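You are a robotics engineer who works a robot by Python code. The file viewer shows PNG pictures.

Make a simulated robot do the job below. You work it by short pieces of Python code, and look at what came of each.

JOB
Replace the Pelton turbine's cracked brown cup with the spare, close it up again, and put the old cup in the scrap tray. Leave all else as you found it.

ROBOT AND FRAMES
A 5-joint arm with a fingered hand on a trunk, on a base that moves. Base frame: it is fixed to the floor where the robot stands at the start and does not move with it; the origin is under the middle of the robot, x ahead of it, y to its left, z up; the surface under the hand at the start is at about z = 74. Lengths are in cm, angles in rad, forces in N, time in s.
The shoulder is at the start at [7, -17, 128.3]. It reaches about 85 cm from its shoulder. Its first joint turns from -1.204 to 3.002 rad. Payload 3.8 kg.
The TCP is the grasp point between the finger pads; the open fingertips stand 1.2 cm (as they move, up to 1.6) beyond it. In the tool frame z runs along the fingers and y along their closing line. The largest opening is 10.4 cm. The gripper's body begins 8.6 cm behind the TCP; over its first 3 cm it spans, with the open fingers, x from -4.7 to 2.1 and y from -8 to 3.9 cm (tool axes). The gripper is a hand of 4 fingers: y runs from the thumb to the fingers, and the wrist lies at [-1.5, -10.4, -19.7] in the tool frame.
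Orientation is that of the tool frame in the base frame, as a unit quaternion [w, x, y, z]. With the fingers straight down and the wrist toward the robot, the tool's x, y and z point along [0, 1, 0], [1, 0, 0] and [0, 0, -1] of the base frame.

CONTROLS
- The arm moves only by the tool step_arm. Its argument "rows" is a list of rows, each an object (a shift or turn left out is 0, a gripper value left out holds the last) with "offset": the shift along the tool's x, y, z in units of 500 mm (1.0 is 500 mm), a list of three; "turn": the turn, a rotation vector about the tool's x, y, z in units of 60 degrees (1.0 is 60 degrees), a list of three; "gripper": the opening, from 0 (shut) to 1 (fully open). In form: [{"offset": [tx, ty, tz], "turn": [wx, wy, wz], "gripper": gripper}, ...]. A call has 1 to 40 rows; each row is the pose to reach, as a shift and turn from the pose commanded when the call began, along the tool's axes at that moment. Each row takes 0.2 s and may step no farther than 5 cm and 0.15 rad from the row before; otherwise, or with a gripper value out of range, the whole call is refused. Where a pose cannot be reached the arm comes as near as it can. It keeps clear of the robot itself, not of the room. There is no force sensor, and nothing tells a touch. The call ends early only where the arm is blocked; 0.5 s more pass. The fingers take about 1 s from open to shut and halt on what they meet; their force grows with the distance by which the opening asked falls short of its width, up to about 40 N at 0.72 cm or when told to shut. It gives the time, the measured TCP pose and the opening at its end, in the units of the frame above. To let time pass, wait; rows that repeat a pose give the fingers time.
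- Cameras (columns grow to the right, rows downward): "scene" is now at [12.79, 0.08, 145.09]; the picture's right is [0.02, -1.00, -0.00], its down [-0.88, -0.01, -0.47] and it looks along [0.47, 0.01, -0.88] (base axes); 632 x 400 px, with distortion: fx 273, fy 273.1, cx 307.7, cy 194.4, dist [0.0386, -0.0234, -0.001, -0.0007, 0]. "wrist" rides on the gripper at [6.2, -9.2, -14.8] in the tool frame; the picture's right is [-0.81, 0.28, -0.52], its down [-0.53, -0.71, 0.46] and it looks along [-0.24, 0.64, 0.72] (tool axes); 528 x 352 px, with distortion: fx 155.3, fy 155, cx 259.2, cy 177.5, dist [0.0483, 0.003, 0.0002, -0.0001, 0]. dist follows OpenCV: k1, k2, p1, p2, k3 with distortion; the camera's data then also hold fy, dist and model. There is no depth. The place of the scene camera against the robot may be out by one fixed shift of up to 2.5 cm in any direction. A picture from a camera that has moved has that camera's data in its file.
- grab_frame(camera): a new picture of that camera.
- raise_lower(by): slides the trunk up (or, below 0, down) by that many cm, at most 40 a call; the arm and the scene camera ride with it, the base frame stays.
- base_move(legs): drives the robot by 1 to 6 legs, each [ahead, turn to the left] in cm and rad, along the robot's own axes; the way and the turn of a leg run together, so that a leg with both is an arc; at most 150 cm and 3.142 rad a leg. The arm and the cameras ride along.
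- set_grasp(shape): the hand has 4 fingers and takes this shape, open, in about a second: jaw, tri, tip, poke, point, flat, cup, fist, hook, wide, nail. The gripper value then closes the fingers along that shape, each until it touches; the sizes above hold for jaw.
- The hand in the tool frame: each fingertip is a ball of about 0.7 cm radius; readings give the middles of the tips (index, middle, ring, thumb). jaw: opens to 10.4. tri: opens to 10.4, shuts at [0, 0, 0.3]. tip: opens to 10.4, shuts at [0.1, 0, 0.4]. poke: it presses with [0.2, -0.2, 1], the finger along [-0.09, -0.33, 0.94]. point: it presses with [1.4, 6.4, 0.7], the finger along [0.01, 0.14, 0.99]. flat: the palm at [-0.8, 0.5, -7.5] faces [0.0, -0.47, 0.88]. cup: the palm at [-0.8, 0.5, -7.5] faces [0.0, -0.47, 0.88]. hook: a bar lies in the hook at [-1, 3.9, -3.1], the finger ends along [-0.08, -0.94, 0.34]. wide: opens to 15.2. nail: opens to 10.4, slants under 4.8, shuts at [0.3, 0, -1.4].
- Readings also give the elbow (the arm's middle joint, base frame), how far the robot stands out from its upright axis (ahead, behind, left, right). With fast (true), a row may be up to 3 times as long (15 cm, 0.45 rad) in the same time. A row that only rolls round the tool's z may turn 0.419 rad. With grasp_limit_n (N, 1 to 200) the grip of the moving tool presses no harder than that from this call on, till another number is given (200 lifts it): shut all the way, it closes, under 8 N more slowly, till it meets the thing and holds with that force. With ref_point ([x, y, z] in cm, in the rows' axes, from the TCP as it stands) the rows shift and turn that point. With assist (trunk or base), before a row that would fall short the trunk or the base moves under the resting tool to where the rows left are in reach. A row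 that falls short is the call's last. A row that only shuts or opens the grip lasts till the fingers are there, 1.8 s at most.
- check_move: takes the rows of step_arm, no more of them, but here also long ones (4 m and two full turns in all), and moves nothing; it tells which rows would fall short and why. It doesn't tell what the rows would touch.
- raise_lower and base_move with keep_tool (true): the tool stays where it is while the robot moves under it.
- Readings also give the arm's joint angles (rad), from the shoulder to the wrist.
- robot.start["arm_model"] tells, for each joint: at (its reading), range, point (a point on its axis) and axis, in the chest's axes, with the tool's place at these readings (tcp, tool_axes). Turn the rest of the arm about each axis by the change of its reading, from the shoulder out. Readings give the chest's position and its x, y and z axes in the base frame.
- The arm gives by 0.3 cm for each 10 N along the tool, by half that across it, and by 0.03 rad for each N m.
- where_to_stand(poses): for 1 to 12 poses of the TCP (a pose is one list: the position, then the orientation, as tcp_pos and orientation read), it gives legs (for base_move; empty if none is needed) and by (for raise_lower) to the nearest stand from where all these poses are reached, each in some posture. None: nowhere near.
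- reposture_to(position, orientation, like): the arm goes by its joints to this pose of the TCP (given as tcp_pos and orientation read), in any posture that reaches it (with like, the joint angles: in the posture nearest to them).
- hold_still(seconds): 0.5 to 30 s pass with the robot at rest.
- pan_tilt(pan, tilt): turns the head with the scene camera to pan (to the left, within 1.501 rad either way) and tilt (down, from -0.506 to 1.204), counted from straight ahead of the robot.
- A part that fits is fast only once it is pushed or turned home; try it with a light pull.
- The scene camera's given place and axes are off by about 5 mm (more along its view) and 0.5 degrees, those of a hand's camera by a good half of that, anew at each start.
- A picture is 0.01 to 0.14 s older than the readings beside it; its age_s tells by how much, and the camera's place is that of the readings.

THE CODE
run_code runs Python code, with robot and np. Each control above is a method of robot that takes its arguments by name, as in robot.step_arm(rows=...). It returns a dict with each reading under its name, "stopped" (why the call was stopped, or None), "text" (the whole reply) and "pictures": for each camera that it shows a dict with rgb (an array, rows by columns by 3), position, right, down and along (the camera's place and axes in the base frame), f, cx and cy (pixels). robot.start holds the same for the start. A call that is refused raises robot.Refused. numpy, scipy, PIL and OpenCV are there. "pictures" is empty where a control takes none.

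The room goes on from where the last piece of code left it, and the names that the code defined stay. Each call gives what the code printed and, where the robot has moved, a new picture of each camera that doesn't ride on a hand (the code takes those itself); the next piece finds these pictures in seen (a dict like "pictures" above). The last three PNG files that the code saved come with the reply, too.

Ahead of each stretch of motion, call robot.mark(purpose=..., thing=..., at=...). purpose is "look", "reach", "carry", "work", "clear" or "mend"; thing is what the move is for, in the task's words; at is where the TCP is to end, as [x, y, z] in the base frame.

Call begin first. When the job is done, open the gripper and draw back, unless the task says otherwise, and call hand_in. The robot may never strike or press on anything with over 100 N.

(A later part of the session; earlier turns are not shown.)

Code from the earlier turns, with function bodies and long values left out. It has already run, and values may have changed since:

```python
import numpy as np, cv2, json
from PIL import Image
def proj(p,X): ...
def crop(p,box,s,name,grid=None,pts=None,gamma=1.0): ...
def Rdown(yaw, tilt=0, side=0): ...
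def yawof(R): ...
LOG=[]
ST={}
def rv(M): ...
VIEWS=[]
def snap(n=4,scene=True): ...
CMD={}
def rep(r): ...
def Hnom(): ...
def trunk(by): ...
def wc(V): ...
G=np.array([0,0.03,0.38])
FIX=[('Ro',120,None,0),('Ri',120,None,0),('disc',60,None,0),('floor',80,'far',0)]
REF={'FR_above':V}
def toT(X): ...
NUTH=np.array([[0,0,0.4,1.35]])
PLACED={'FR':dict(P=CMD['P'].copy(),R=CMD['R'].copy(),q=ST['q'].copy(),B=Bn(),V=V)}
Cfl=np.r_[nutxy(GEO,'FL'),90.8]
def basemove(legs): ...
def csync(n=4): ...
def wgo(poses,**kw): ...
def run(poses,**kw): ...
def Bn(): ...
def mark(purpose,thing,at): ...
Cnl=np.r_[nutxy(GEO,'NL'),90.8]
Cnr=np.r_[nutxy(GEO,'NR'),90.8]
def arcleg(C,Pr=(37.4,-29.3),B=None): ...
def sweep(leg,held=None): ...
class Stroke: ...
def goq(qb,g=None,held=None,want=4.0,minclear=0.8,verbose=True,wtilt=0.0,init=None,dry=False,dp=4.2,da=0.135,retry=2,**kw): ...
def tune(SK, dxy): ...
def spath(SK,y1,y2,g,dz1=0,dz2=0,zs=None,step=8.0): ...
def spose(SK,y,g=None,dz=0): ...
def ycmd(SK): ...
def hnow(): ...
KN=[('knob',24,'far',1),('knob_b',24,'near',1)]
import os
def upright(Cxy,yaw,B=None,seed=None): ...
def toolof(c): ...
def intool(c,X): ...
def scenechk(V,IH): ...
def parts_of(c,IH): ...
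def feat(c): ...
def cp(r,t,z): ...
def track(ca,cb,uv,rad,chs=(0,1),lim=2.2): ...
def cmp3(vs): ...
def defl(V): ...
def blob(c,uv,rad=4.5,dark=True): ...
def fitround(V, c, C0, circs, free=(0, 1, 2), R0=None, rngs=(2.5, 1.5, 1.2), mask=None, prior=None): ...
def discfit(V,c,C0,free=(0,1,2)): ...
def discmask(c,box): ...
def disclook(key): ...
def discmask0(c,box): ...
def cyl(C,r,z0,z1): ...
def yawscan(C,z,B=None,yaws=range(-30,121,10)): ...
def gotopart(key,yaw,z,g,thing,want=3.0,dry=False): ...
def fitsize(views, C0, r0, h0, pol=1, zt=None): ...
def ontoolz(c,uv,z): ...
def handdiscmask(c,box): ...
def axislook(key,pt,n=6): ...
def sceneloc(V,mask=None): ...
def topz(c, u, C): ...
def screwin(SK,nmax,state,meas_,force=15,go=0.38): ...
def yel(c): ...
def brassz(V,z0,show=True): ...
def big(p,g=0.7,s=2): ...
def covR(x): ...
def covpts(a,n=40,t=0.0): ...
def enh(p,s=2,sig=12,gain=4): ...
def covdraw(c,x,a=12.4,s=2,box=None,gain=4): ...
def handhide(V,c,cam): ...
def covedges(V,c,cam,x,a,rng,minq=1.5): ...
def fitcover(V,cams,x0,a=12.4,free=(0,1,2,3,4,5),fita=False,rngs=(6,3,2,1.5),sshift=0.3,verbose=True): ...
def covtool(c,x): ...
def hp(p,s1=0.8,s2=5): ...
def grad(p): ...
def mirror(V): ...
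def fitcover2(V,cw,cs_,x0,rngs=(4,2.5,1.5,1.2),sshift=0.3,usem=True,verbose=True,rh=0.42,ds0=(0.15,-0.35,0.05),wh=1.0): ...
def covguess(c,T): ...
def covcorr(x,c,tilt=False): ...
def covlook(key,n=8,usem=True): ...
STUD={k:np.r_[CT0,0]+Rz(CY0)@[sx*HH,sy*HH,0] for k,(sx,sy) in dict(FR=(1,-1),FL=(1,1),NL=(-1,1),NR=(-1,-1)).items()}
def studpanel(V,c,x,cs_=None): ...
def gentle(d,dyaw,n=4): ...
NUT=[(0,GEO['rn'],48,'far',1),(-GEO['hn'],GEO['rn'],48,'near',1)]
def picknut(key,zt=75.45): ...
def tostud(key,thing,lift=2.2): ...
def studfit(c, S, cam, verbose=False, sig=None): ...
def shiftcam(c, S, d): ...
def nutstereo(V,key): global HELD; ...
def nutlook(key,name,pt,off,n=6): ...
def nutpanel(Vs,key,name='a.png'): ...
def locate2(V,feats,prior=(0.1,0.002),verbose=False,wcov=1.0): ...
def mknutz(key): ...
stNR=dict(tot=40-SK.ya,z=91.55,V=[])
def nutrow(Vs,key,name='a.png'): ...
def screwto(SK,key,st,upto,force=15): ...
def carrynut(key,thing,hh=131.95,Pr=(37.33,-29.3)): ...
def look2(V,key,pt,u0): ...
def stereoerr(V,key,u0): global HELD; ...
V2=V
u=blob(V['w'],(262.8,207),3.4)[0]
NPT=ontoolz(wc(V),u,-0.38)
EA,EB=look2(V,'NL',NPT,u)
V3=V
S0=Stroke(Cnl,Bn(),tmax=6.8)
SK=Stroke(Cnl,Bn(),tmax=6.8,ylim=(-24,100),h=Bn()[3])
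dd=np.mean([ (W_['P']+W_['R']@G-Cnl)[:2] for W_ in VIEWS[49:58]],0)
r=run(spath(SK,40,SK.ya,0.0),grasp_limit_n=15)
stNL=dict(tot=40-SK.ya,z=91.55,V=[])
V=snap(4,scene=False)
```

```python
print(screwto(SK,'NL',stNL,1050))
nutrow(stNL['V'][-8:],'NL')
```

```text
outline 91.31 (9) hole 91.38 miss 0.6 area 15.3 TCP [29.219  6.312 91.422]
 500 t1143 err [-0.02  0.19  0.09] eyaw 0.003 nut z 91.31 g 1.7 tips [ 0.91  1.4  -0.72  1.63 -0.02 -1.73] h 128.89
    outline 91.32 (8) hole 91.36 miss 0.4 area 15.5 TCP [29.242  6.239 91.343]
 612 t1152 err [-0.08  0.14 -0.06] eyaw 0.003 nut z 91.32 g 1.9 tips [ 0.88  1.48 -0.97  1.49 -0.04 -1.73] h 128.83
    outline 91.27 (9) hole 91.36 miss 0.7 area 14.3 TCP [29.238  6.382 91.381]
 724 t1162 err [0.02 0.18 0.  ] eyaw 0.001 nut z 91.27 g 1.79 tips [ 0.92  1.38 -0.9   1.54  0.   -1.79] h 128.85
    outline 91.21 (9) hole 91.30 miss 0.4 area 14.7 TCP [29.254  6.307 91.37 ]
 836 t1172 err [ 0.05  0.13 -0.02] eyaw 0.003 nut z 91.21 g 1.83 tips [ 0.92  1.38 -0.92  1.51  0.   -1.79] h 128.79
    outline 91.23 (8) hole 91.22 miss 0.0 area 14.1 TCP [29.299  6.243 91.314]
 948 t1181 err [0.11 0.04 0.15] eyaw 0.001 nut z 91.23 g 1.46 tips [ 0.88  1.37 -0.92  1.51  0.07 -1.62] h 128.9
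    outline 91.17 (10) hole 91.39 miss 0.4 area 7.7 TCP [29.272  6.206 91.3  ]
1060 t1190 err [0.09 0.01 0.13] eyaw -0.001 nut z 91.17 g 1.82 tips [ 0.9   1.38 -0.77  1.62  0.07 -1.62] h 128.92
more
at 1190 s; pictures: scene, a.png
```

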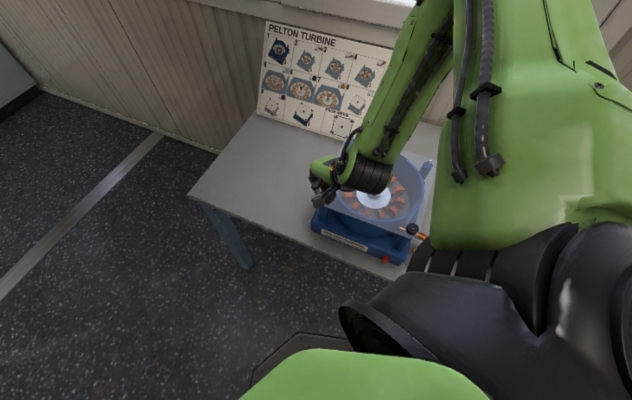

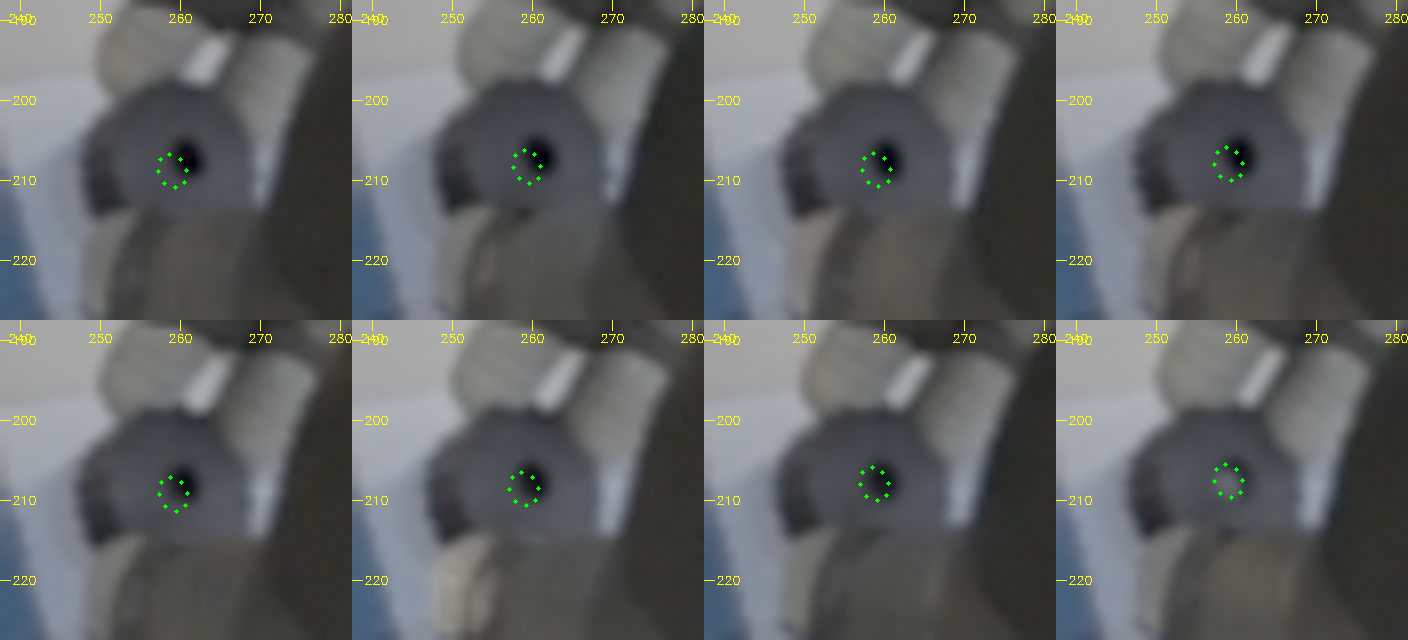

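```python
def snug(SK,key,st,force=20,go=0.38,seg=(4,),nstroke=2,lim=-0.5):
    for k in range(nstroke):
        ps=spath(SK,SK.yb,SK.ya,0.0); n=len(ps); parts=np.array_split(np.arange(n),seg[min(k,len(seg)-1)])
        pre=[(CMD['P'],CMD['R'],go)]+spath(SK,ycmd(SK),SK.yb,go)+[spose(SK,SK.yb,0.0)]; y0=SK.yb
        for j,ix in enumerate(parts):
            r=run((pre if j==0 else [])+[ps[i] for i in ix],grasp_limit_n=force)
            if r is None: return 'refused'
            LOG[-1]['loaded']=True; y=ycmd(SK); st['tot']+=y0-y; y0=y
            print('%4d t%.0f yaw %.0f err'%(st['tot'],ST['t'],y),r['e'].round(2),'eyaw %.3f'%r['er'][2],'g',ST['g'],'tips',ST['tips'][[0,1,3],:2].ravel())
            if r['short']: return 'short'
            if ST['tips'][3,0]<lim or ST['g']<1.1: 
                V=snap(4,scene=False); st['V'].append(V); mknutz(key)(V,91.22); return 'seat'
        V=snap(4,scene=False); st['V'].append(V); mknutz(key)(V,91.22)
    return 'more'
print(snug(SK,'NL',stNL,seg=(3,4)))
nutrow(stNL['V'][-4:],'NL')
```

```text
1100 t1198 yaw 60 err [-0.04 -0.    0.06] eyaw -0.004 g 1.82 tips [ 0.9   1.38 -0.91  1.55  0.01 -1.69]
1139 t1199 yaw 21 err [-0.05 -0.    0.05] eyaw 0.002 g 1.75 tips [ 0.91  1.51 -0.91  1.55  0.09 -1.73]
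1172 t1200 yaw -12 err [-0.11  0.13  0.14] eyaw 0.001 g 1.68 tips [ 0.91  1.33 -0.73  1.61 -0.07 -1.67]
    outline 91.18 (10) hole 91.50 miss 1.1 area 5.5 TCP [29.218  6.304 91.367]
1197 t1207 yaw 75 err [ 0.05 -0.05  0.09] eyaw 0.004 g 1.57 tips [ 0.95  1.34 -0.73  1.61 -0.29 -1.7 ]
1228 t1209 yaw 44 err [-0.3  -0.01  0.16] eyaw 0.008 g 1.59 tips [ 0.88  1.06 -1.09  1.55  0.22 -1.62]
1258 t1210 yaw 13 err [-0.68  0.06  0.28] eyaw 0.006 g 1.33 tips [ 0.75  0.77 -0.97  1.85  0.76 -0.48]
1284 t1211 yaw -12 err [-0.73  0.49  0.41] eyaw 0.005 g 0.94 tips [ 0.76  0.39 -0.87  1.89  0.45 -0.73]
Traceback (most recent call last):
  File "code230", line 15, in <module>
    print(snug(SK,'NL',stNL,seg=(3,4)))
          ~~~~^^^^^^^^^^^^^^^^^^^^^^^^
  File "code230", line 12, in snug
    V=snap(4,scene=False); st['V'].append(V); mknutz(key)(V,91.22); return 'seat'
                                              ~~~~~~~~~~~^^^^^^^^^
  File "code211", line 6, in nutz
    x,n,e=fitround(V,c,[S[0],S[1],z0],NUT,(2,),rngs=(2.5,1.5,1.2))
          ~~~~~~~~^^^^^^^^^^^^^^^^^^^^^^^^^^^^^^^^^^^^^^^^^^^^^^^^
  File "code150", line 18, in fitround
    D,UV,NR=np.vstack(D),np.vstack(UV),np.vstack(NR)
            ~~~~~~~~~^^^
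ValueError: need at least one array to concatenate
at 1211 s; pictures: scene
```

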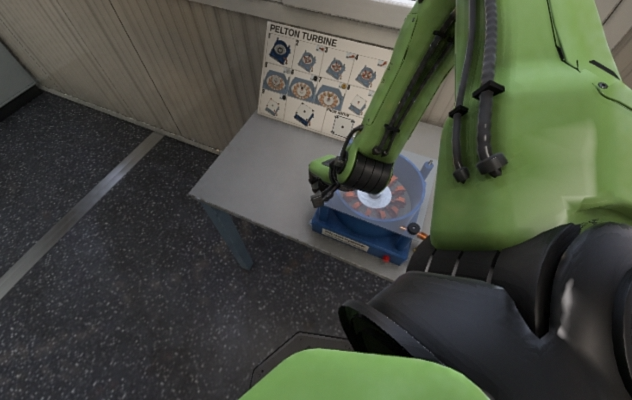

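```python
def leave(key,thing,hh=131.95):
    mark('clear',thing,CMD['P']+[0,0,hh-Hnom()])
    r=wgo([(CMD['P'],CMD['R'],0.38)]); rep(r)
    V0=snap(4,scene=False); REF[key+'2_done']=V0
    r=trunk(hh-Hnom()); csync(); rep(r)
    V=snap(6); REF[key+'2_clear']=V
    for W_ in (V0,V):
        try: mknutz(key)(W_,91.22)
        except Exception as ex: print(ex)
    return V0,V,r
V0,V,r=leave('NL','near left thumb nut')
T=[]
for W_ in [VIEWS[48],V0,V]:
    crop(W_['w'],(232,188,276,232),10,'_t.png',10,gamma=0.55); T.append(np.array(Image.open('_t.png')))
os.remove('_t.png'); Image.fromarray(np.hstack(T)).save('a.png')
print(r['text'])
for Pr in [(37.35,-29.3),(38,-31),(39.08,-32.7)]:
    leg,Be=arcleg(Cfl,Pr=Pr); print(Pr,leg,Be,toT(np.array([[Be[0],Be[1],70]])))
print(toT(np.array([[0,0,70.]])),toT(np.array([[*Bn()[:2],70.]])))
```

```text
t 1213.1 P [29.14  6.43 91.36] yaw 58.6 err [-0.135  0.15   0.044] [ 0.005 -0.    -0.001] q [-1.103  2.316  2.375 -0.993  2.485] h 128.86 g 4.11
t 1213.9 P [29.38  6.22 94.32] yaw 58.6 err [ 0.105 -0.06   0.054] [ 0.005 -0.    -0.001] q [-1.107  2.321  2.374 -0.991  2.491] h 131.89 g 4.11
    outline 91.19 (36) hole 91.43 miss 0.6 area 8.4 TCP [29.282  6.266 91.282]
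    outline 91.29 (37) hole 91.61 miss 1.8 area 4.5 TCP [29.313  6.348 94.388]
clock: 1213.9
tcp_pos: [29.38, 6.22, 94.32]
orientation: [0.006, 0.27, 0.963, -0.022]
gripper_width: 4.11
shape: tri
fingertips: [[0.94, 2.73, 0.37], [-0.87, 2.74, 0.33], [-2.59, -0.67, -5.62], [-0.06, -2.78, 0.35]]
joint angles: [-1.107, 2.321, 0.0, 2.374, 0.0, -0.991, 2.491]
elbow: [37.88, -5.45, 139.93]
trunk travel left (down, up): [-77.1, 16.9]
robot x, y, heading: [-10.73, -18.7, 1.233]
stands out: [43.5, 27.2, 30.9, 49.7]
chest position: [-10.79, -19.21, 131.89]
chest axes: [[0.3297, 0.9441, 0.0003], [-0.9441, 0.3297, -0.0001], [-0.0002, -0.0003, 1.0]]
head pan, tilt: [-0.651, 1.0]
(37.35, -29.3) [26.433587203731733, -0.43283215939372743] [  3.006   3.291   0.802 131.85 ] [[-36.986  11.849  70.   ]]
(38, -31) [24.553661350180725, -0.391399565188909] [  1.613   1.993   0.843 131.85 ] [[-38.574  10.799  70.   ]]
(39.08, -32.7) [22.11501363534597, -0.3485488942566083] [ -0.01    0.165   0.886 131.85 ] [[-40.477   9.263  70.   ]]
[[-40.494   9.099  70.   ]] [[-54.247  -7.898  70.   ]]
at 1214 s; pictures: scene, a.png
```

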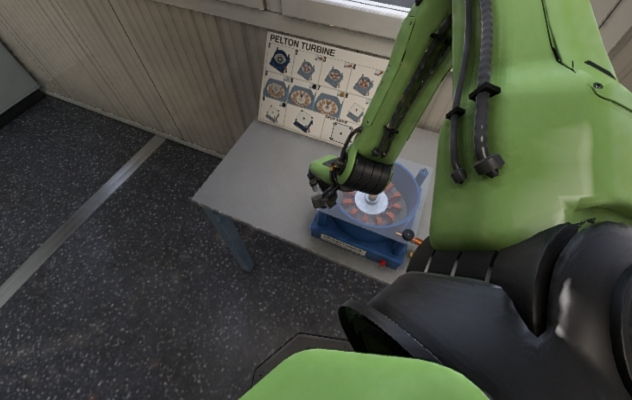

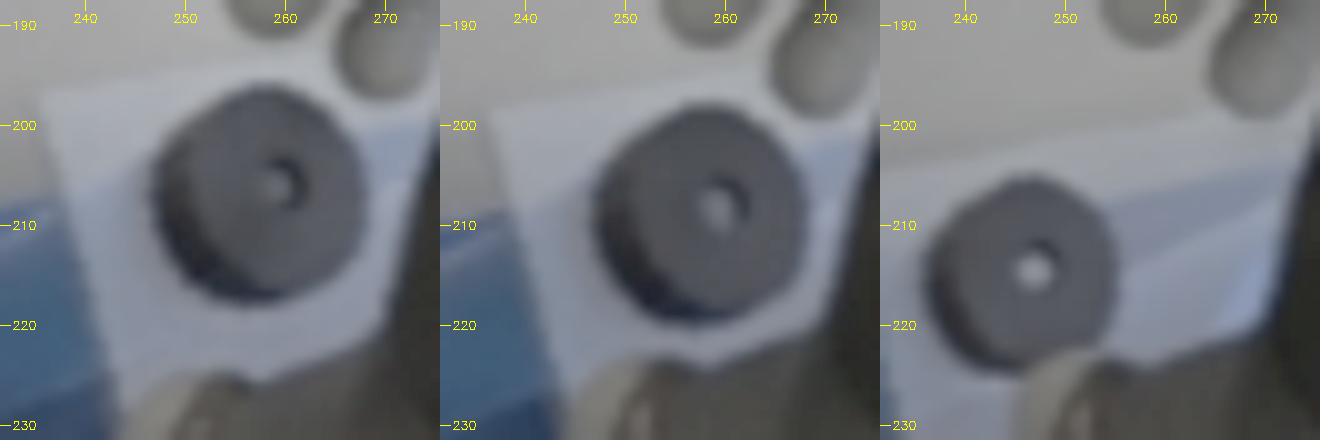

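```python
leg,Be=arcleg(Cfl,Pr=(39.15,-32.7)); print(leg,Be,sweep(leg))
print('from here'); yawscan(PLACED['FL']['C'],75.45,Bn(),range(20,100,10))
print('from FL stand'); yawscan(PLACED['FL']['C'],75.45,Be,range(10,100,10))
for y in range(10,70,10):
    q,hz=upright(Cfl[:2],y,Be); print(y,None if q is None else (q.round(2),round(hz,2),round(91.1+hz,2)))
S0=Stroke(Cfl,Be,tmax=6.8); print(S0.h,S0.ya,S0.yb)
ps=S0.path(S0.yb,S0.ya,0); print([(round(float((np.degrees(yawof(p[1])-Be[2])+90)%360-90)),round(float((p[0]+p[1]@G)[2]),2),round(float(np.degrees(np.arccos(-p[1][2,2]))),1)) for p in ps])
```

```text
[22.034700833891815, -0.34827212338652896] [ -0.052   0.097   0.887 131.85 ] 1.8585343114086283
from here
  yaw 30 [[-0.52, 0.7, 0.18, 0.74, 1.19, 138.92]]
  yaw 40 [[-0.64, 0.74, 0.3, 0.8, 1.13, 136.82]]
  yaw 50 [[-0.74, 0.79, 0.39, 0.87, 1.06, 134.33]]
  yaw 60 [[-0.83, 0.85, 0.46, 0.96, 0.99, 131.65]]
  yaw 70 [[-0.92, 0.91, 0.51, 1.05, 0.92, 128.9]]
  yaw 80 [[-1.0, 0.96, 0.54, 1.15, 0.83, 126.17]]
  yaw 90 [[-1.08, 1.02, 0.56, 1.24, 0.74, 123.52]]
from FL stand
  yaw 10 [[-0.55, 0.73, 0.21, 0.73, 1.23, 137.8]]
  yaw 20 [[-0.66, 0.77, 0.31, 0.8, 1.16, 135.58]]
  yaw 30 [[-0.75, 0.82, 0.38, 0.89, 1.09, 133.04]]
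  yaw 40 [[-0.84, 0.87, 0.43, 0.99, 1.02, 130.33]]
  yaw 50 [[-0.92, 0.93, 0.47, 1.09, 0.94, 127.53]]
  yaw 60 [[-1.0, 0.99, 0.49, 1.2, 0.86, 124.73]]
  yaw 70 [[-1.07, 1.04, 0.5, 1.3, 0.76, 121.99]]
10 (array([-0.9 ,  1.88,  2.19, -0.5 ,  1.74]), np.float64(37.68), np.float64(128.78))
20 (array([-0.89,  1.86,  2.12, -0.33,  1.58]), np.float64(38.14), np.float64(129.24))
30 (array([-0.89,  1.87,  2.06, -0.16,  1.46]), np.float64(38.3), np.float64(129.4))
40 (array([-0.9 ,  1.91,  1.99,  0.  ,  1.34]), np.float64(38.14), np.float64(129.24))
50 (array([-0.91,  1.95,  1.93,  0.16,  1.24]), np.float64(37.7), np.float64(128.8))
60 (array([-0.92,  2.01,  1.88,  0.31,  1.15]), np.float64(37.05), np.float64(128.15))
129.2536347838794 -22 74
[(68, 90.97, 5.8), (62, 90.96, 4.6), (56, 90.93, 3.1), (49, 90.88, 1.5), (41, 90.79, 0.1), (34, 90.68, 0.6), (26, 90.7, 0.9), (18, 90.8, 0.0), (11, 90.85, 1.5), (3, 90.86, 2.6), (-4, 90.84, 2.8), (-10, 90.82, 1.9), (-17, 90.8, 0.3), (-22, 90.79, 1.7)]
at 1214 s; pictures: none, as the robot has not moved
```

```python
mark('reach','far left thumb nut',np.r_[PLACED['FL']['C'][:2],75.45])
r=basemove([leg]); rep(r)
V=snap(6); REF['FL2_stand']=V; c=locate2(V,FIX+KN,verbose=True); print(V['P'],CMD['P'])
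r,x=gotopart('FL',42,75.45,0.38,'far left thumb nut',dry=True)
```

```text
base [  0.08   0.17   0.89 131.89] 50.986739523214275
t 1216.0 P [46.31 10.78 94.36] yaw 39.0 err None None q [-1.108  2.327  2.375 -0.995  2.494] h 131.89 g 4.11
[('Ro', 20, 0.27), ('Ri', 25, 0.23), ('disc', 32, 0.06), ('floor', 13, 0.35), ('knob_b', 4, 0.32), ('cov', 67, 0.21)] [46.185 10.611 94.269]
[46.31 10.78 94.36] [46.193 10.596 94.175]
grasp [ 47.458 -43.126  75.45 ] [ -0.853   0.88    0.43    1.018   1.002 129.797] hover 2.0976818041756076
0 [47.  10.8 94.6] tilt 2 yaw 39 [-1.09  2.31  2.36 -0.98  2.48] clear 2.1 (1)
4 [57.8  9.  94.5] tilt 3 yaw 38 [-0.93  1.96  2.06 -0.64  2.14] clear 4.4 (2)
8 [62.3  1.9 90.1] tilt 3 yaw 41 [-0.94  1.74  1.77 -0.27  1.91] clear 4.8 (6)
12 [63.2 -3.4 87.6] tilt 4 yaw 42 [-0.96  1.64  1.61 -0.07  1.8 ] clear 4.3 (6)
16 [ 63.2 -10.5  85.1] tilt 7 yaw 44 [-0.99  1.53  1.42  0.16  1.68] clear 2.7 (7)
20 [ 61.5 -20.5  82.9] tilt 9 yaw 46 [-1.03  1.39  1.18  0.44  1.53] clear 5.3 (1)
24 [ 57.1 -32.6  81.9] tilt 8 yaw 46 [-1.03  1.2   0.87  0.74  1.33] clear 6.3 (1)
28 [ 49.4 -42.5  79.2] tilt 2 yaw 43 [-0.91  0.95  0.51  0.99  1.07] clear 2.1 (2)
30 [ 47.5 -43.1  77.5] tilt 0 yaw 42 [-0.85  0.88  0.43  1.02  1.  ] clear 1.3 (2)
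NOT RUN 1.273713043382423 31
at 1216 s; pictures: scene
```

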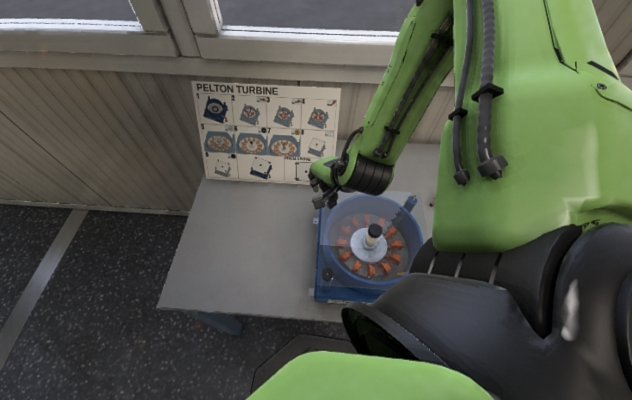

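```python
def hoverlook(key):
    V=snap(6); REF[key+'2_above']=V; c=wc(V)
    xn,n,e=fitround(V,c,np.r_[PLACED[key]['C'][:2],75.68],NUT,(0,1),rngs=(4,2.5,1.5,1.2)); print(xn,n,e,'in tool',intool(c,xn[:3]),toolof(c)[0])
    crop(c,(226,186,286,240),12,'a.png',10,pts=proj(c,cyl(xn[:3],1.24,75.68,75.68)[::2]),gamma=0.6); return V
r,x=gotopart('FL',42,75.45,0.38,'far left thumb nut')
V=hoverlook('FL')
```

```text
grasp [ 47.458 -43.126  75.45 ] [ -0.853   0.88    0.43    1.018   1.002 129.797] hover 2.0976818041756076
0 [47.  10.8 94.6] tilt 2 yaw 39 [-1.09  2.31  2.36 -0.98  2.48] clear 2.1 (1)
4 [57.8  9.  94.5] tilt 3 yaw 38 [-0.93  1.96  2.06 -0.64  2.14] clear 4.4 (2)
8 [62.3  1.9 90.1] tilt 3 yaw 41 [-0.94  1.74  1.77 -0.27  1.91] clear 4.8 (6)
12 [63.2 -3.4 87.6] tilt 4 yaw 42 [-0.96  1.64  1.61 -0.07  1.8 ] clear 4.3 (6)
16 [ 63.2 -10.5  85.1] tilt 7 yaw 44 [-0.99  1.53  1.42  0.16  1.68] clear 2.7 (7)
20 [ 61.5 -20.5  82.9] tilt 9 yaw 46 [-1.03  1.39  1.18  0.44  1.53] clear 5.3 (1)
24 [ 57.1 -32.6  81.9] tilt 8 yaw 46 [-1.03  1.2   0.87  0.74  1.33] clear 6.3 (1)
28 [ 49.4 -42.5  79.2] tilt 2 yaw 43 [-0.91  0.95  0.51  0.99  1.07] clear 2.1 (2)
30 [ 47.5 -43.1  77.5] tilt 0 yaw 42 [-0.85  0.88  0.43  1.02  1.  ] clear 1.3 (2)
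t 1223.3 P [ 47.44 -43.11  77.43] yaw 42.1 err [-0.018  0.016  0.152] [-0.006  0.001  0.002] q [-0.857  0.883  0.44   1.007  1.002] h 131.92 g 4.11
[ 47.447 -42.977  75.68    0.      0.   ] 37 0.18 in tool [0.05  0.013 1.824] [ 47.473 -43.015  77.505]
at 1223 s; pictures: scene, a.png
```

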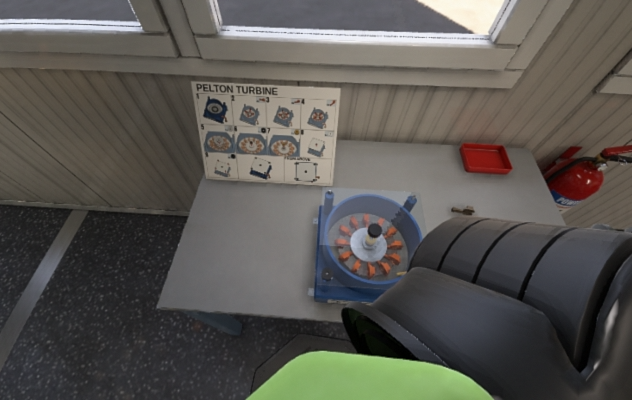

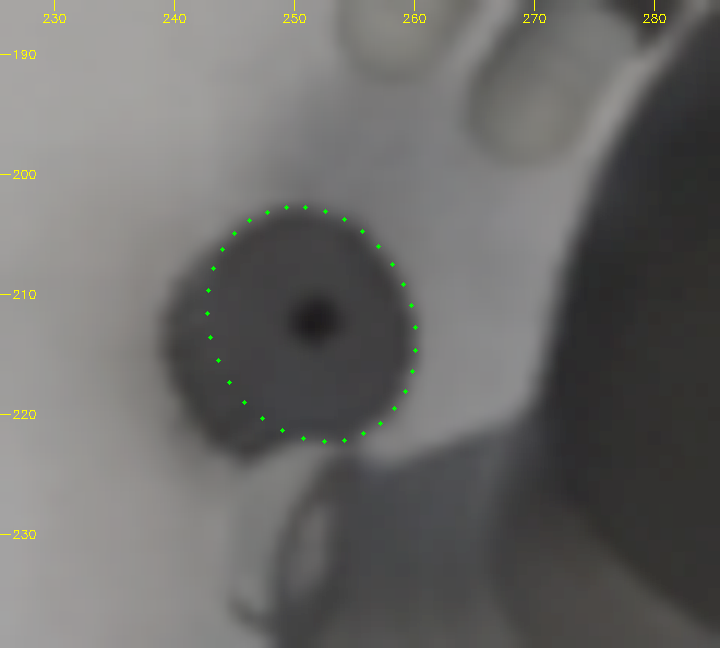

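```python
Va,Vb=picknut('FL',zt=CMD['P'][2]-2.02)
T=[]
for W_ in [Va,Vb,REF['NR2_grip']]:
    crop(W_['w'],(238,188,282,228),10,'_t.png',10,gamma=0.55); T.append(np.array(Image.open('_t.png')))
os.remove('_t.png'); Image.fromarray(np.hstack(T)).save('a.png')
```

```text
t 1224.2 P [ 47.42 -43.15  75.39] yaw 42.0 err [-0.038 -0.024  0.132] [-0.007 -0.001 -0.   ] q [-0.855  0.881  0.442  1.005  1.   ] h 129.98 g 4.11
down: in tool [ 0.02 -0.02 -0.18] [ 47.493 -43.008  75.502] [ 47.42 -43.15  75.39]
t 1225.7 P [ 47.43 -43.13  75.38] yaw 42.0 err [ 0.035 -0.031  0.022] [-0.005  0.001  0.001] q [-0.855  0.881  0.442  1.005  1.   ] h 129.98 g 1.93
[ 0.86  1.29  0.43 -0.86  1.37  0.27  0.04 -2.06  0.29]
grip [260.155 208.673] 13.044715447154477 [ 47.501 -43.     75.491]
at 1226 s; pictures: scene, a.png
```

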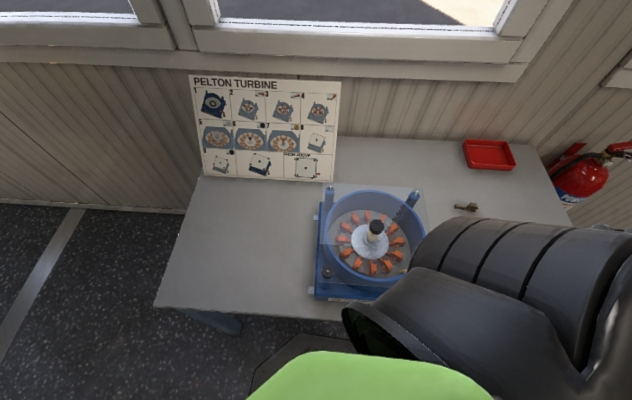

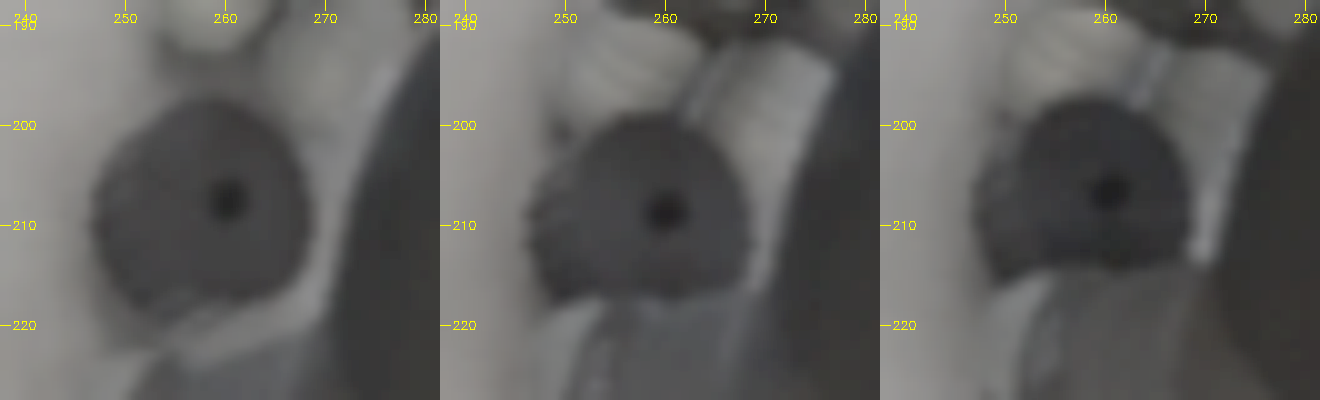

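```python
def tostud2(key,thing,hh,u0,off=(0,0)):
    mark('carry',thing,STUD[key]+[0,0,91.1])
    r=trunk(hh-Hnom()); csync(); rep(r)
    V=snap(4,scene=False); u=blob(V['w'],u0,3.3)[0]; pt=ontoolz(wc(V),u,-0.35); B=Bn(); Rw=Rdown(B[2]+np.radians(40))
    q,hz=upright(STUD[key][:2]-(Rw@(pt-G))[:2]+off,40); print(u,pt,q,hz,'TCP z over stud',hnow()-hz)
    r=goq(q,held=NUTH,dp=3.5,want=3.0,wtilt=2,verbose=True)
    V=snap(8); REF[key+'2_hover']=V; u=blob(V['w'],u,3.3)[0]; pt=ontoolz(wc(V),u,-0.38); return V,u,pt
V,u,NPT=tostud2('FL','far left thumb nut',131.95,(260.2,208.6),off=(0.05,0.05))
print(u,NPT); EA,EB=look2(V,'FL',NPT,u); locate2(V,FIX+KN,verbose=True); nutpanel([V],'FL'); stereoerr(V,'FL',u);
```

```text
t 1226.7 P [ 47.42 -43.27  77.39] yaw 42.1 err [ 0.025 -0.171 -0.018] [0.001 0.005 0.003] q [-0.86   0.887  0.435  1.019  1.005] h 131.63 g 1.84
[260.816 207.272] [ 0.035 -0.065 -0.35 ] [-0.9    1.906  1.991  0.002  1.346] 38.117994163459116 TCP z over stud 93.64700583654087
0 [ 48.1 -42.8  78.1] tilt 1 yaw 44 [-0.88  0.91  0.47  1.    1.  ] clear 2.3 (14)
4 [ 54.6 -33.3  80.6] tilt 2 yaw 58 [-0.99  1.12  0.82  0.86  1.03] clear 4.8 (14)
8 [ 59.2 -20.6  83.3] tilt 4 yaw 69 [-0.98  1.31  1.09  0.72  1.09] clear 4.5 (3)
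12 [61.1 -8.4 87.3] tilt 6 yaw 77 [-0.92  1.48  1.33  0.58  1.16] clear 2.8 (6)
16 [60.   2.  91.8] tilt 7 yaw 84 [-0.87  1.66  1.57  0.41  1.23] clear 4.9 (2)
20 [54.9  9.1 94.5] tilt 4 yaw 89 [-0.85  1.83  1.84  0.17  1.31] clear 3.2 (14)
24 [50.1  9.9 93.7] tilt 0 yaw 91 [-0.9   1.91  1.99  0.    1.35] clear 0.7 (14)
NOT RUN 0.6819929558289259 25
[260.819 207.259] [ 0.048 -0.083 -0.38 ]
Traceback (most recent call last):
  File "code236", line 9, in <module>
    print(u,NPT); EA,EB=look2(V,'FL',NPT,u); locate2(V,FIX+KN,verbose=True); nutpanel([V],'FL'); stereoerr(V,'FL',u);
                        ~~~~~^^^^^^^^^^^^^^
  File "code222", line 7, in look2
    c=fn(V,FIX+KN); P,R=toolof(c); e=P+R@(pt+[0,0,1.5])-STUD[key]; out.append(e); print(nm,'TCP',P,'bottom-stud',e.round(3))
  File "code29", line 21, in locate
    X=np.vstack([e[0] for e in E]);uv=np.vstack([e[1] for e in E]);nr=np.vstack([e[2] for e in E])
ValueError: need at least one array to concatenate
at 1227 s; pictures: scene
```

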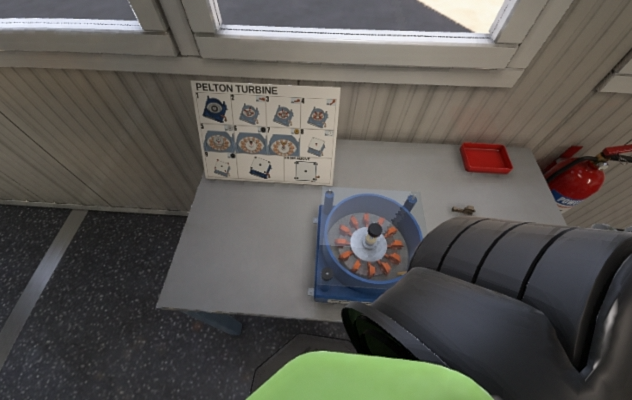

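```python
def tostud3(key,u0,off=(0,0)):
    V=VIEWS[-1]; u=blob(V['w'],u0,3.3)[0]; pt=ontoolz(wc(V),u,-0.35); B=Bn(); Rw=Rdown(B[2]+np.radians(40))
    q,hz=upright(STUD[key][:2]-(Rw@(pt-G))[:2]+off,40); print(u,pt,q,hz,'TCP z over stud',hnow()-hz)
    r=goq(q,held=NUTH,dp=3.5,want=3.0,wtilt=2,verbose=False,minclear=0.55)
    V=snap(8); REF[key+'2_hover']=V; u=blob(V['w'],u,3.3)[0]; pt=ontoolz(wc(V),u,-0.38); return V,u,pt
V,u,NPT=tostud3('FL',(260.8,207.3),off=(0.05,0.05))
print(u,NPT); EA,EB=look2(V,'FL',NPT,u); locate2(V,FIX+KN,verbose=True); nutpanel([REF['NL2_hover'],V],'FL'); stereoerr(V,'FL',u);
```

```text
[260.819 207.259] [ 0.035 -0.064 -0.35 ] [-0.9    1.906  1.991  0.002  1.346] 38.11955250992196 TCP z over stud 93.64544749007803
t 1232.2 P [50.3   9.71 93.63] yaw 90.9 err [ 0.171 -0.163  0.162] [ 0.004  0.002 -0.   ] q [-0.902  1.899  1.983  0.012  1.339] h 131.93 g 1.75
[261.157 207.982] [-0.019 -0.143 -0.38 ]
A TCP [50.216  9.708 93.543] bottom-stud [ 0.193 -0.192 92.422]
B TCP [50.182  9.723 93.562] bottom-stud [ 0.159 -0.176 92.441]
read [50.3   9.71 93.63] hole [261.16 207.99] g 1.75 [ 0.82  1.43  0.4  -0.99  1.35  0.28 -0.11 -1.91  0.29] tilt [-0.12  0.23]
[('Ro', 45, 0.26), ('Ri', 49, 0.25), ('disc', 36, 0.12), ('floor', 6, 0.27), ('knob', 3, 0.71), ('knob_b', 7, 0.45), ('cov', 71, 0.3)] [50.182  9.723 93.562]
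  stud shift w [-0.81 -0.64] rms 3.8
  stud shift s [-0.07  0.  ] rms 3.7
  z -0.29 pt [-0.06 -0.09 -0.29] err world [ 0.334 -0.139 92.353] robot [ 0.102 -0.347 92.353] scene miss [-0.    0.88]
  z -0.38 pt [-0.02 -0.14 -0.38] err world [ 0.295 -0.196 92.441] robot [ 0.034 -0.352 92.441] scene miss [0.23 0.85]
at 1232 s; pictures: scene, a.png
```

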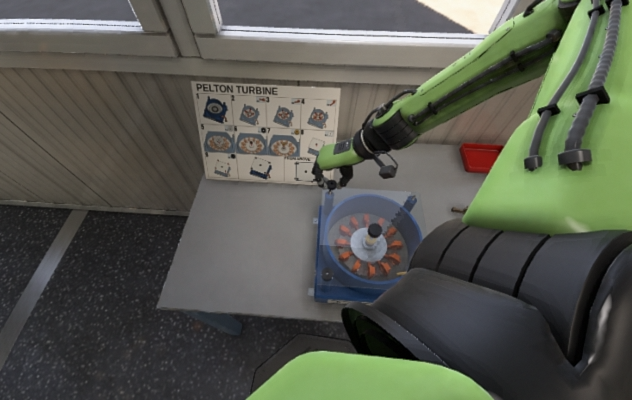

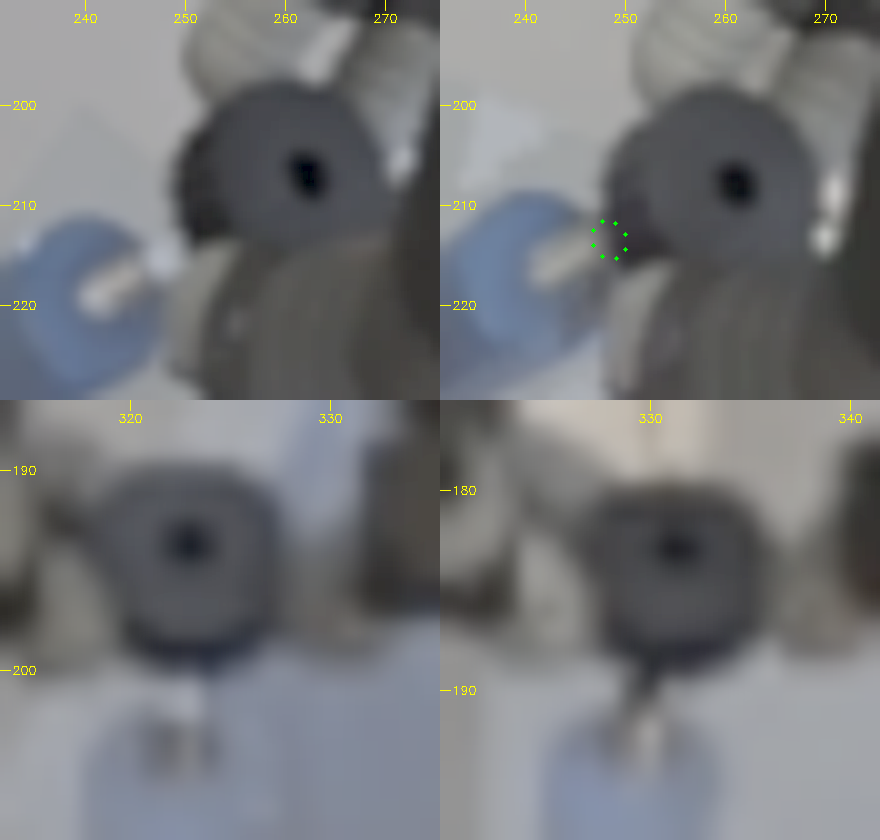

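```python
V0=V
r=gentle([-0.17,0.21],0,n=2)
r=trunk(-1.25); csync(); rep(r)
V=snap(8); REF['FL2_low']=V; u=blob(V['w'],u,3.4)[0]; NPT=ontoolz(wc(V),u,-0.38); print(u,NPT); EA,EB=look2(V,'FL',NPT,u); print(blob(V0['s'],(331.3,183),2.4)[0],blob(V['s'],(331,183),2.4)[0])
nutpanel([V0,V,REF['NL2_low2']],'FL')
```

```text
t 1233.0 P [50.01  9.88 93.76] yaw 90.9 err [ 0.051 -0.203  0.121] [ 0.006  0.002 -0.   ] q [-0.899  1.904  1.993  0.003  1.344] h 131.93 g 1.75
t 1233.9 P [50.06 10.01 92.53] yaw 90.9 err [ 0.101 -0.073  0.141] [ 0.004  0.002 -0.   ] q [-0.901  1.906  1.991  0.003  1.346] h 130.61 g 1.75
[261.186 208.158] [-0.029 -0.161 -0.38 ]
A TCP [49.994  9.895 92.519] bottom-stud [-0.019 -0.023 91.399]
B TCP [49.96   9.91  92.538] bottom-stud [-0.054 -0.007 91.418]
read [50.06 10.01 92.53] hole [261.19 208.16] g 1.75 [ 0.82  1.43  0.4  -0.99  1.35  0.28 -0.11 -1.91  0.29] tilt [-0.12  0.23]
[331.38  182.726] [330.5   182.675]
at 1234 s; pictures: scene, a.png
```

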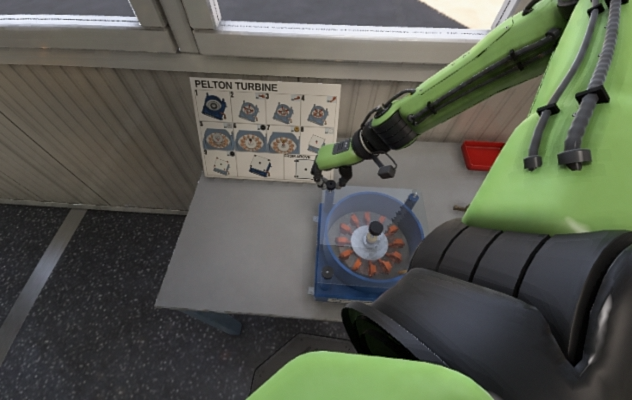

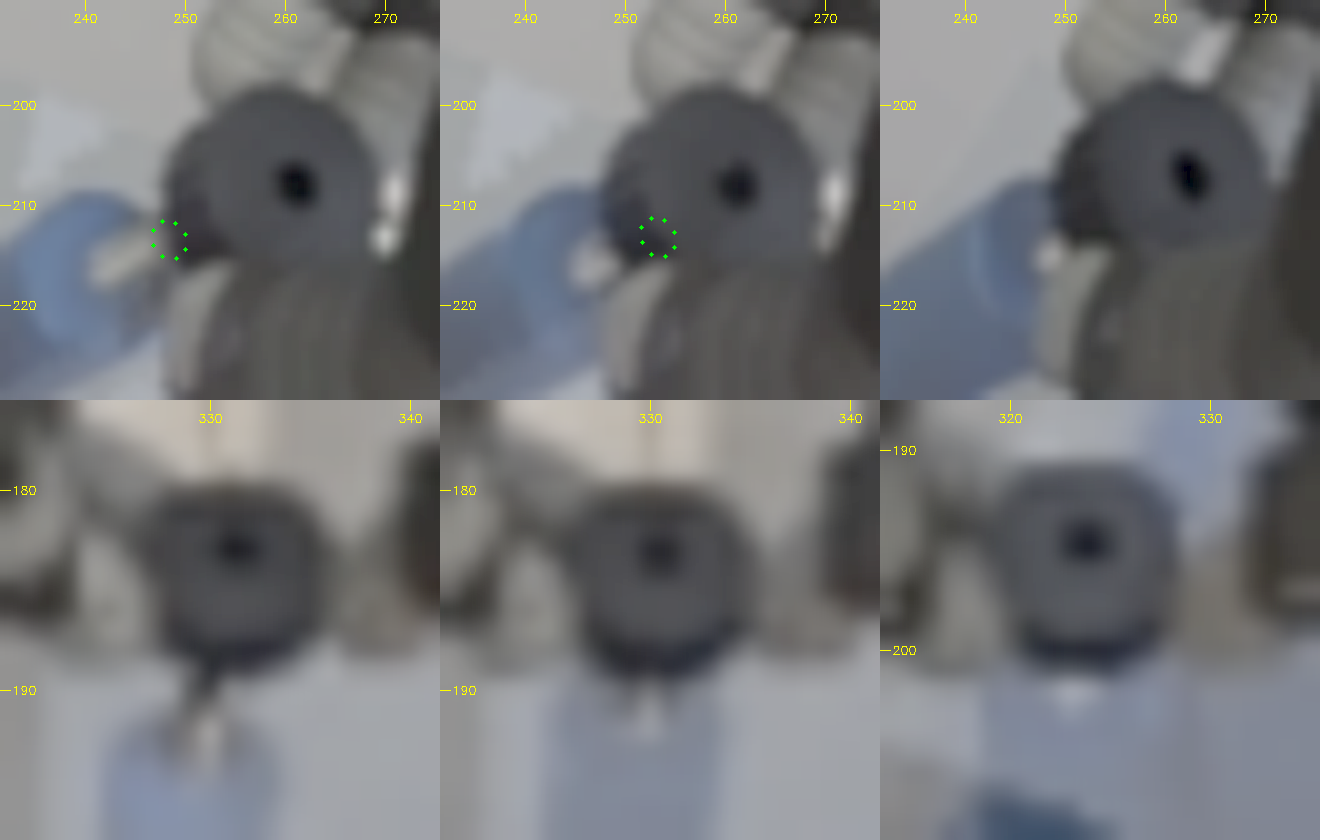

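```python
def slideon(key,V0,u,pt,d1,hend):
    r=trunk(d1); csync(); rep(r)
    V=snap(6); REF[key+'2_in']=V; EA,EB=look2(V,key,pt,u); u1=blob(V['w'],u,3.4)[0]; dq=V['q']-V0['q']; print('in-hand shift',(u1-u).round(2),'dq',dq)
    if np.linalg.norm(u1-u)>0.65 or dq[0]+dq[1]+dq[4]>0.011: print('caught?'); return V,V,False
    r=trunk(hend-(EA+EB)[2]/2); csync(); rep(r)
    V2=snap(6); REF[key+'2_in2']=V2; look2(V2,key,pt,u); print('dq',V2['q']-V0['q']); return V,V2,True
V0=V
V1,V2,ok=slideon('FL',V0,u,NPT,-0.8,89.9)
nutpanel([V0,V1,V2],'FL'); print(Hnom(),CMD['P'])
```

```text
t 1234.6 P [49.94  9.98 91.67] yaw 90.9 err [ 0.001  0.056 -0.009] [ 0.007  0.002 -0.   ] q [-0.899  1.904  1.995  0.002  1.344] h 129.82 g 1.75
A TCP [49.944  9.911 91.689] bottom-stud [-0.07  -0.006 90.568]
B TCP [49.919  9.929 91.688] bottom-stud [-0.095  0.012 90.568]
read [49.94  9.98 91.67] hole [261.25 208.25] g 1.75 [ 0.82  1.43  0.4  -0.99  1.35  0.28 -0.11 -1.91  0.29] tilt [-0.12  0.34]
in-hand shift [0.06 0.09] dq [ 0.002 -0.002  0.004 -0.001 -0.002]
t 1235.5 P [50.07  9.9  91.15] yaw 90.9 err [ 0.138 -0.023  0.122] [ 0.007  0.002 -0.   ] q [-0.899  1.906  1.993  0.003  1.346] h 129.11 g 1.76
A TCP [49.964  9.925 91.106] bottom-stud [-0.051  0.008 89.986]
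B TCP [49.94   9.942 91.108] bottom-stud [-0.075  0.025 89.988]
read [50.07  9.9  91.15] hole [262.1  207.28] g 1.76 [ 0.94  1.24  0.28 -0.99  1.35  0.28 -0.11 -1.91  0.29] tilt [-0.12  0.34]
dq [0.002 0.    0.002 0.    0.   ]
129.2 [49.954  9.969 91.028]
at 1235 s; pictures: scene, a.png
```

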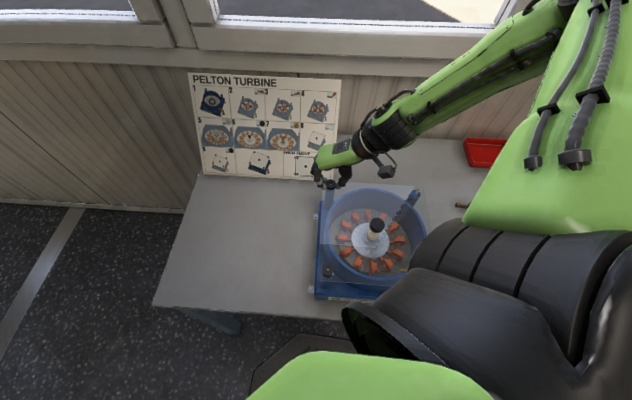

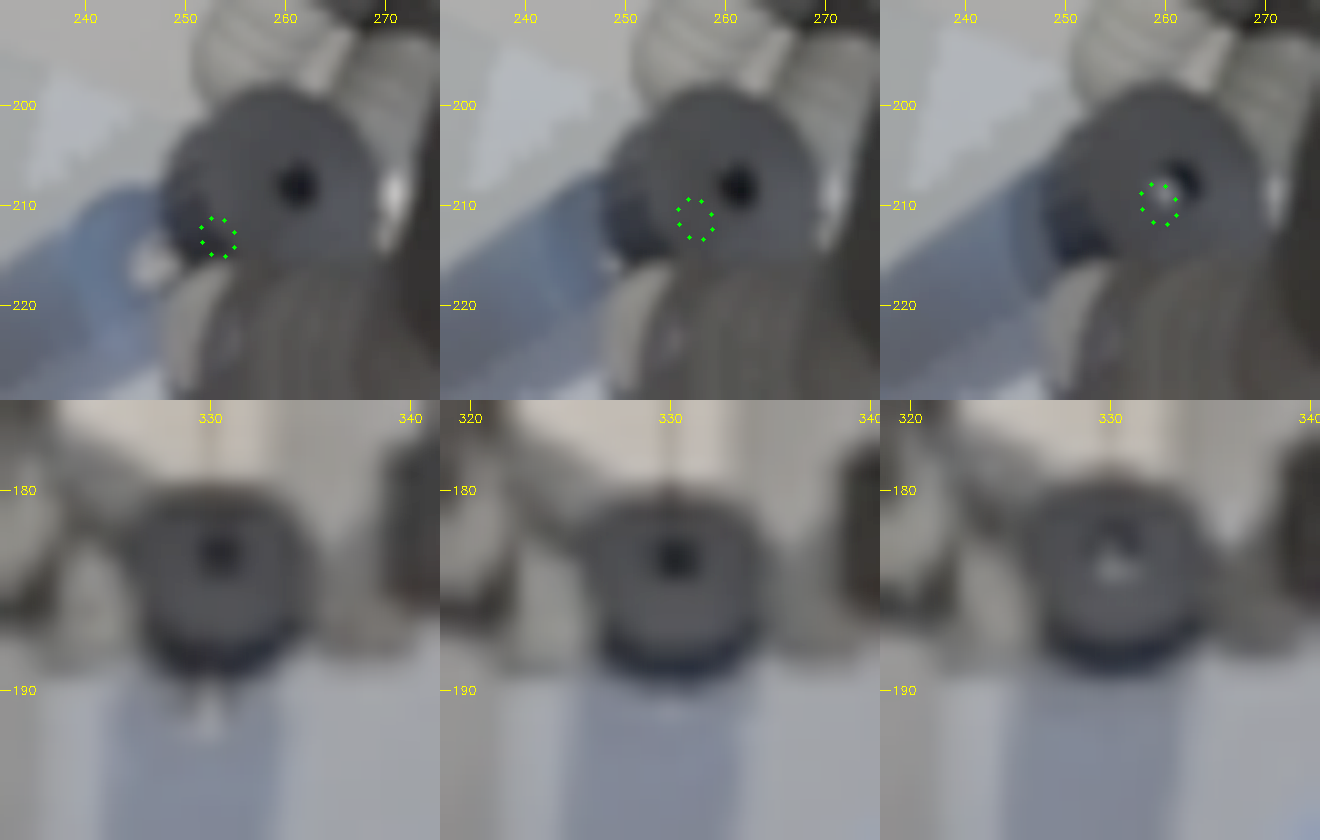

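```python
SK=Stroke(Cfl,Bn(),tmax=6.8,ylim=(-24,100),h=Bn()[3]); print(SK.h,SK.ya,SK.yb)
tune(SK,np.array([0.02,0.03]))
print([round(float((p[0]+p[1]@G)[2]),2) for p in spath(SK,SK.yb,SK.ya,0.0)])
mark('work','far left thumb nut',Cfl+[0,0,0.4])
r=run(spath(SK,40,SK.ya,0.0),grasp_limit_n=15)
if r is not None:
    LOG[-1]['loaded']=True; rep(r)
    stFL=dict(tot=40-SK.ya,z=91.55,V=[]); V=snap(4,scene=False); stFL['V'].append(V); stFL['z']=mknutz('FL')(V,91.55); print(ST['tips'][[0,1,3]].ravel())
    if not r['short']: print(screwto(SK,'FL',stFL,330))
    nutrow(stFL['V'][-8:],'FL')
```

```text
129.14999999999998 -22 84
lo [-0.37 -0.37 -0.37 -0.37 -0.37 -0.37 -0.52 -0.52 -0.52 -0.37 -0.37 -0.37 -0.22 -0.37 -0.37 -0.07] 
hi [0.52 0.52 0.37 0.37 0.37 0.37 0.22 0.07 0.22 0.22 0.37 0.37 0.52 0.52 0.52 0.52] 
off [ 0.    0.    0.    0.    0.   -0.01 -0.06 -0.11 -0.07 -0.02 -0.01  0.01  0.02  0.01  0.04  0.14]
[90.99, 90.95, 90.95, 90.91, 90.83, 90.71, 90.52, 90.49, 90.67, 90.81, 90.85, 90.84, 90.82, 90.8, 90.79]
t 1237.8 P [50.11  9.75 91.27] yaw 28.8 err [ 0.087 -0.019  0.104] [ 0.003 -0.001 -0.002] q [-1.105  2.232  2.3   -1.011  2.569] h 129.17 g 1.67
    outline 91.47 (7) hole 91.50 miss 0.1 area 14.1 TCP [50.031  9.702 91.207]
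[ 1.01  1.38  0.4  -0.87  1.27  0.31  0.01 -1.74  0.33]
Traceback (most recent call last):
  File "code212", line 4, in screwto
    s=screwin(SK,1,st,f,force=force)
  File "code174", line 7, in screwin
    r=run(poses,grasp_limit_n=force)
  File "code50", line 7, in run
    return wgo(poses,**kw)
  File "code49", line 16, in wgo
    r=upd(robot.step_arm(rows=wrows(poses),**kw))
          ~~~~~~~~~~~~~~^^^^^^^^^^^^^^^^^^^^^^^^
Refused: row 9 steps farther than a row can; nothing moved
at 1238 s; pictures: scene
```

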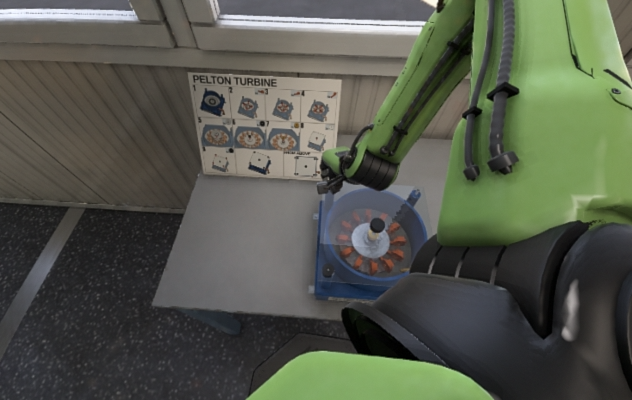

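```python
def maxstep(ps):
    Rs=[CMD['R']]+[p[1] for p in ps]; return max(np.linalg.norm(rv(b@a.T)) for a,b in zip(Rs[:-1],Rs[1:]))
for stp in (8,7.6,7.3,7.0):
    ps=spath(SK,ycmd(SK),SK.yb,0.38,step=stp)+spath(SK,SK.yb,SK.ya,0.0,step=stp); print(stp,len(ps),maxstep(ps))
    if maxstep(ps)<0.147: break
spath.__defaults__=spath.__defaults__[:-1]+(stp,)
print(screwto(SK,'FL',stFL,330))
nutrow(stFL['V'][-8:],'FL')
```

```text
8 30 0.15218019654884882
7.6 32 0.13497014752578904
    outline 91.42 (6) hole 91.46 miss 0.2 area 14.0 TCP [50.034  9.764 91.114]
 168 t1247 err [ 0.06  0.16 -0.01] eyaw -0.003 nut z 91.42 g 1.71 tips [ 0.84  1.38 -0.85  1.34  0.01 -1.74] h 129.15
    outline 91.30 (7) hole 91.34 miss 0.2 area 13.3 TCP [49.981  9.771 91.178]
 274 t1257 err [0.05 0.09 0.03] eyaw 0.002 nut z 91.30 g 1.59 tips [ 0.9   1.41 -0.85  1.34 -0.02 -1.84] h 129.13
    outline 91.28 (11) hole 91.42 miss 0.1 area 12.2 TCP [49.978  9.663 91.149]
 380 t1266 err [ 0.07 -0.13  0.15] eyaw 0.004 nut z 91.28 g 1.4 tips [ 0.89  1.49 -0.9   1.43 -0.1  -1.78] h 129.22
more
at 1266 s; pictures: scene, a.png
```

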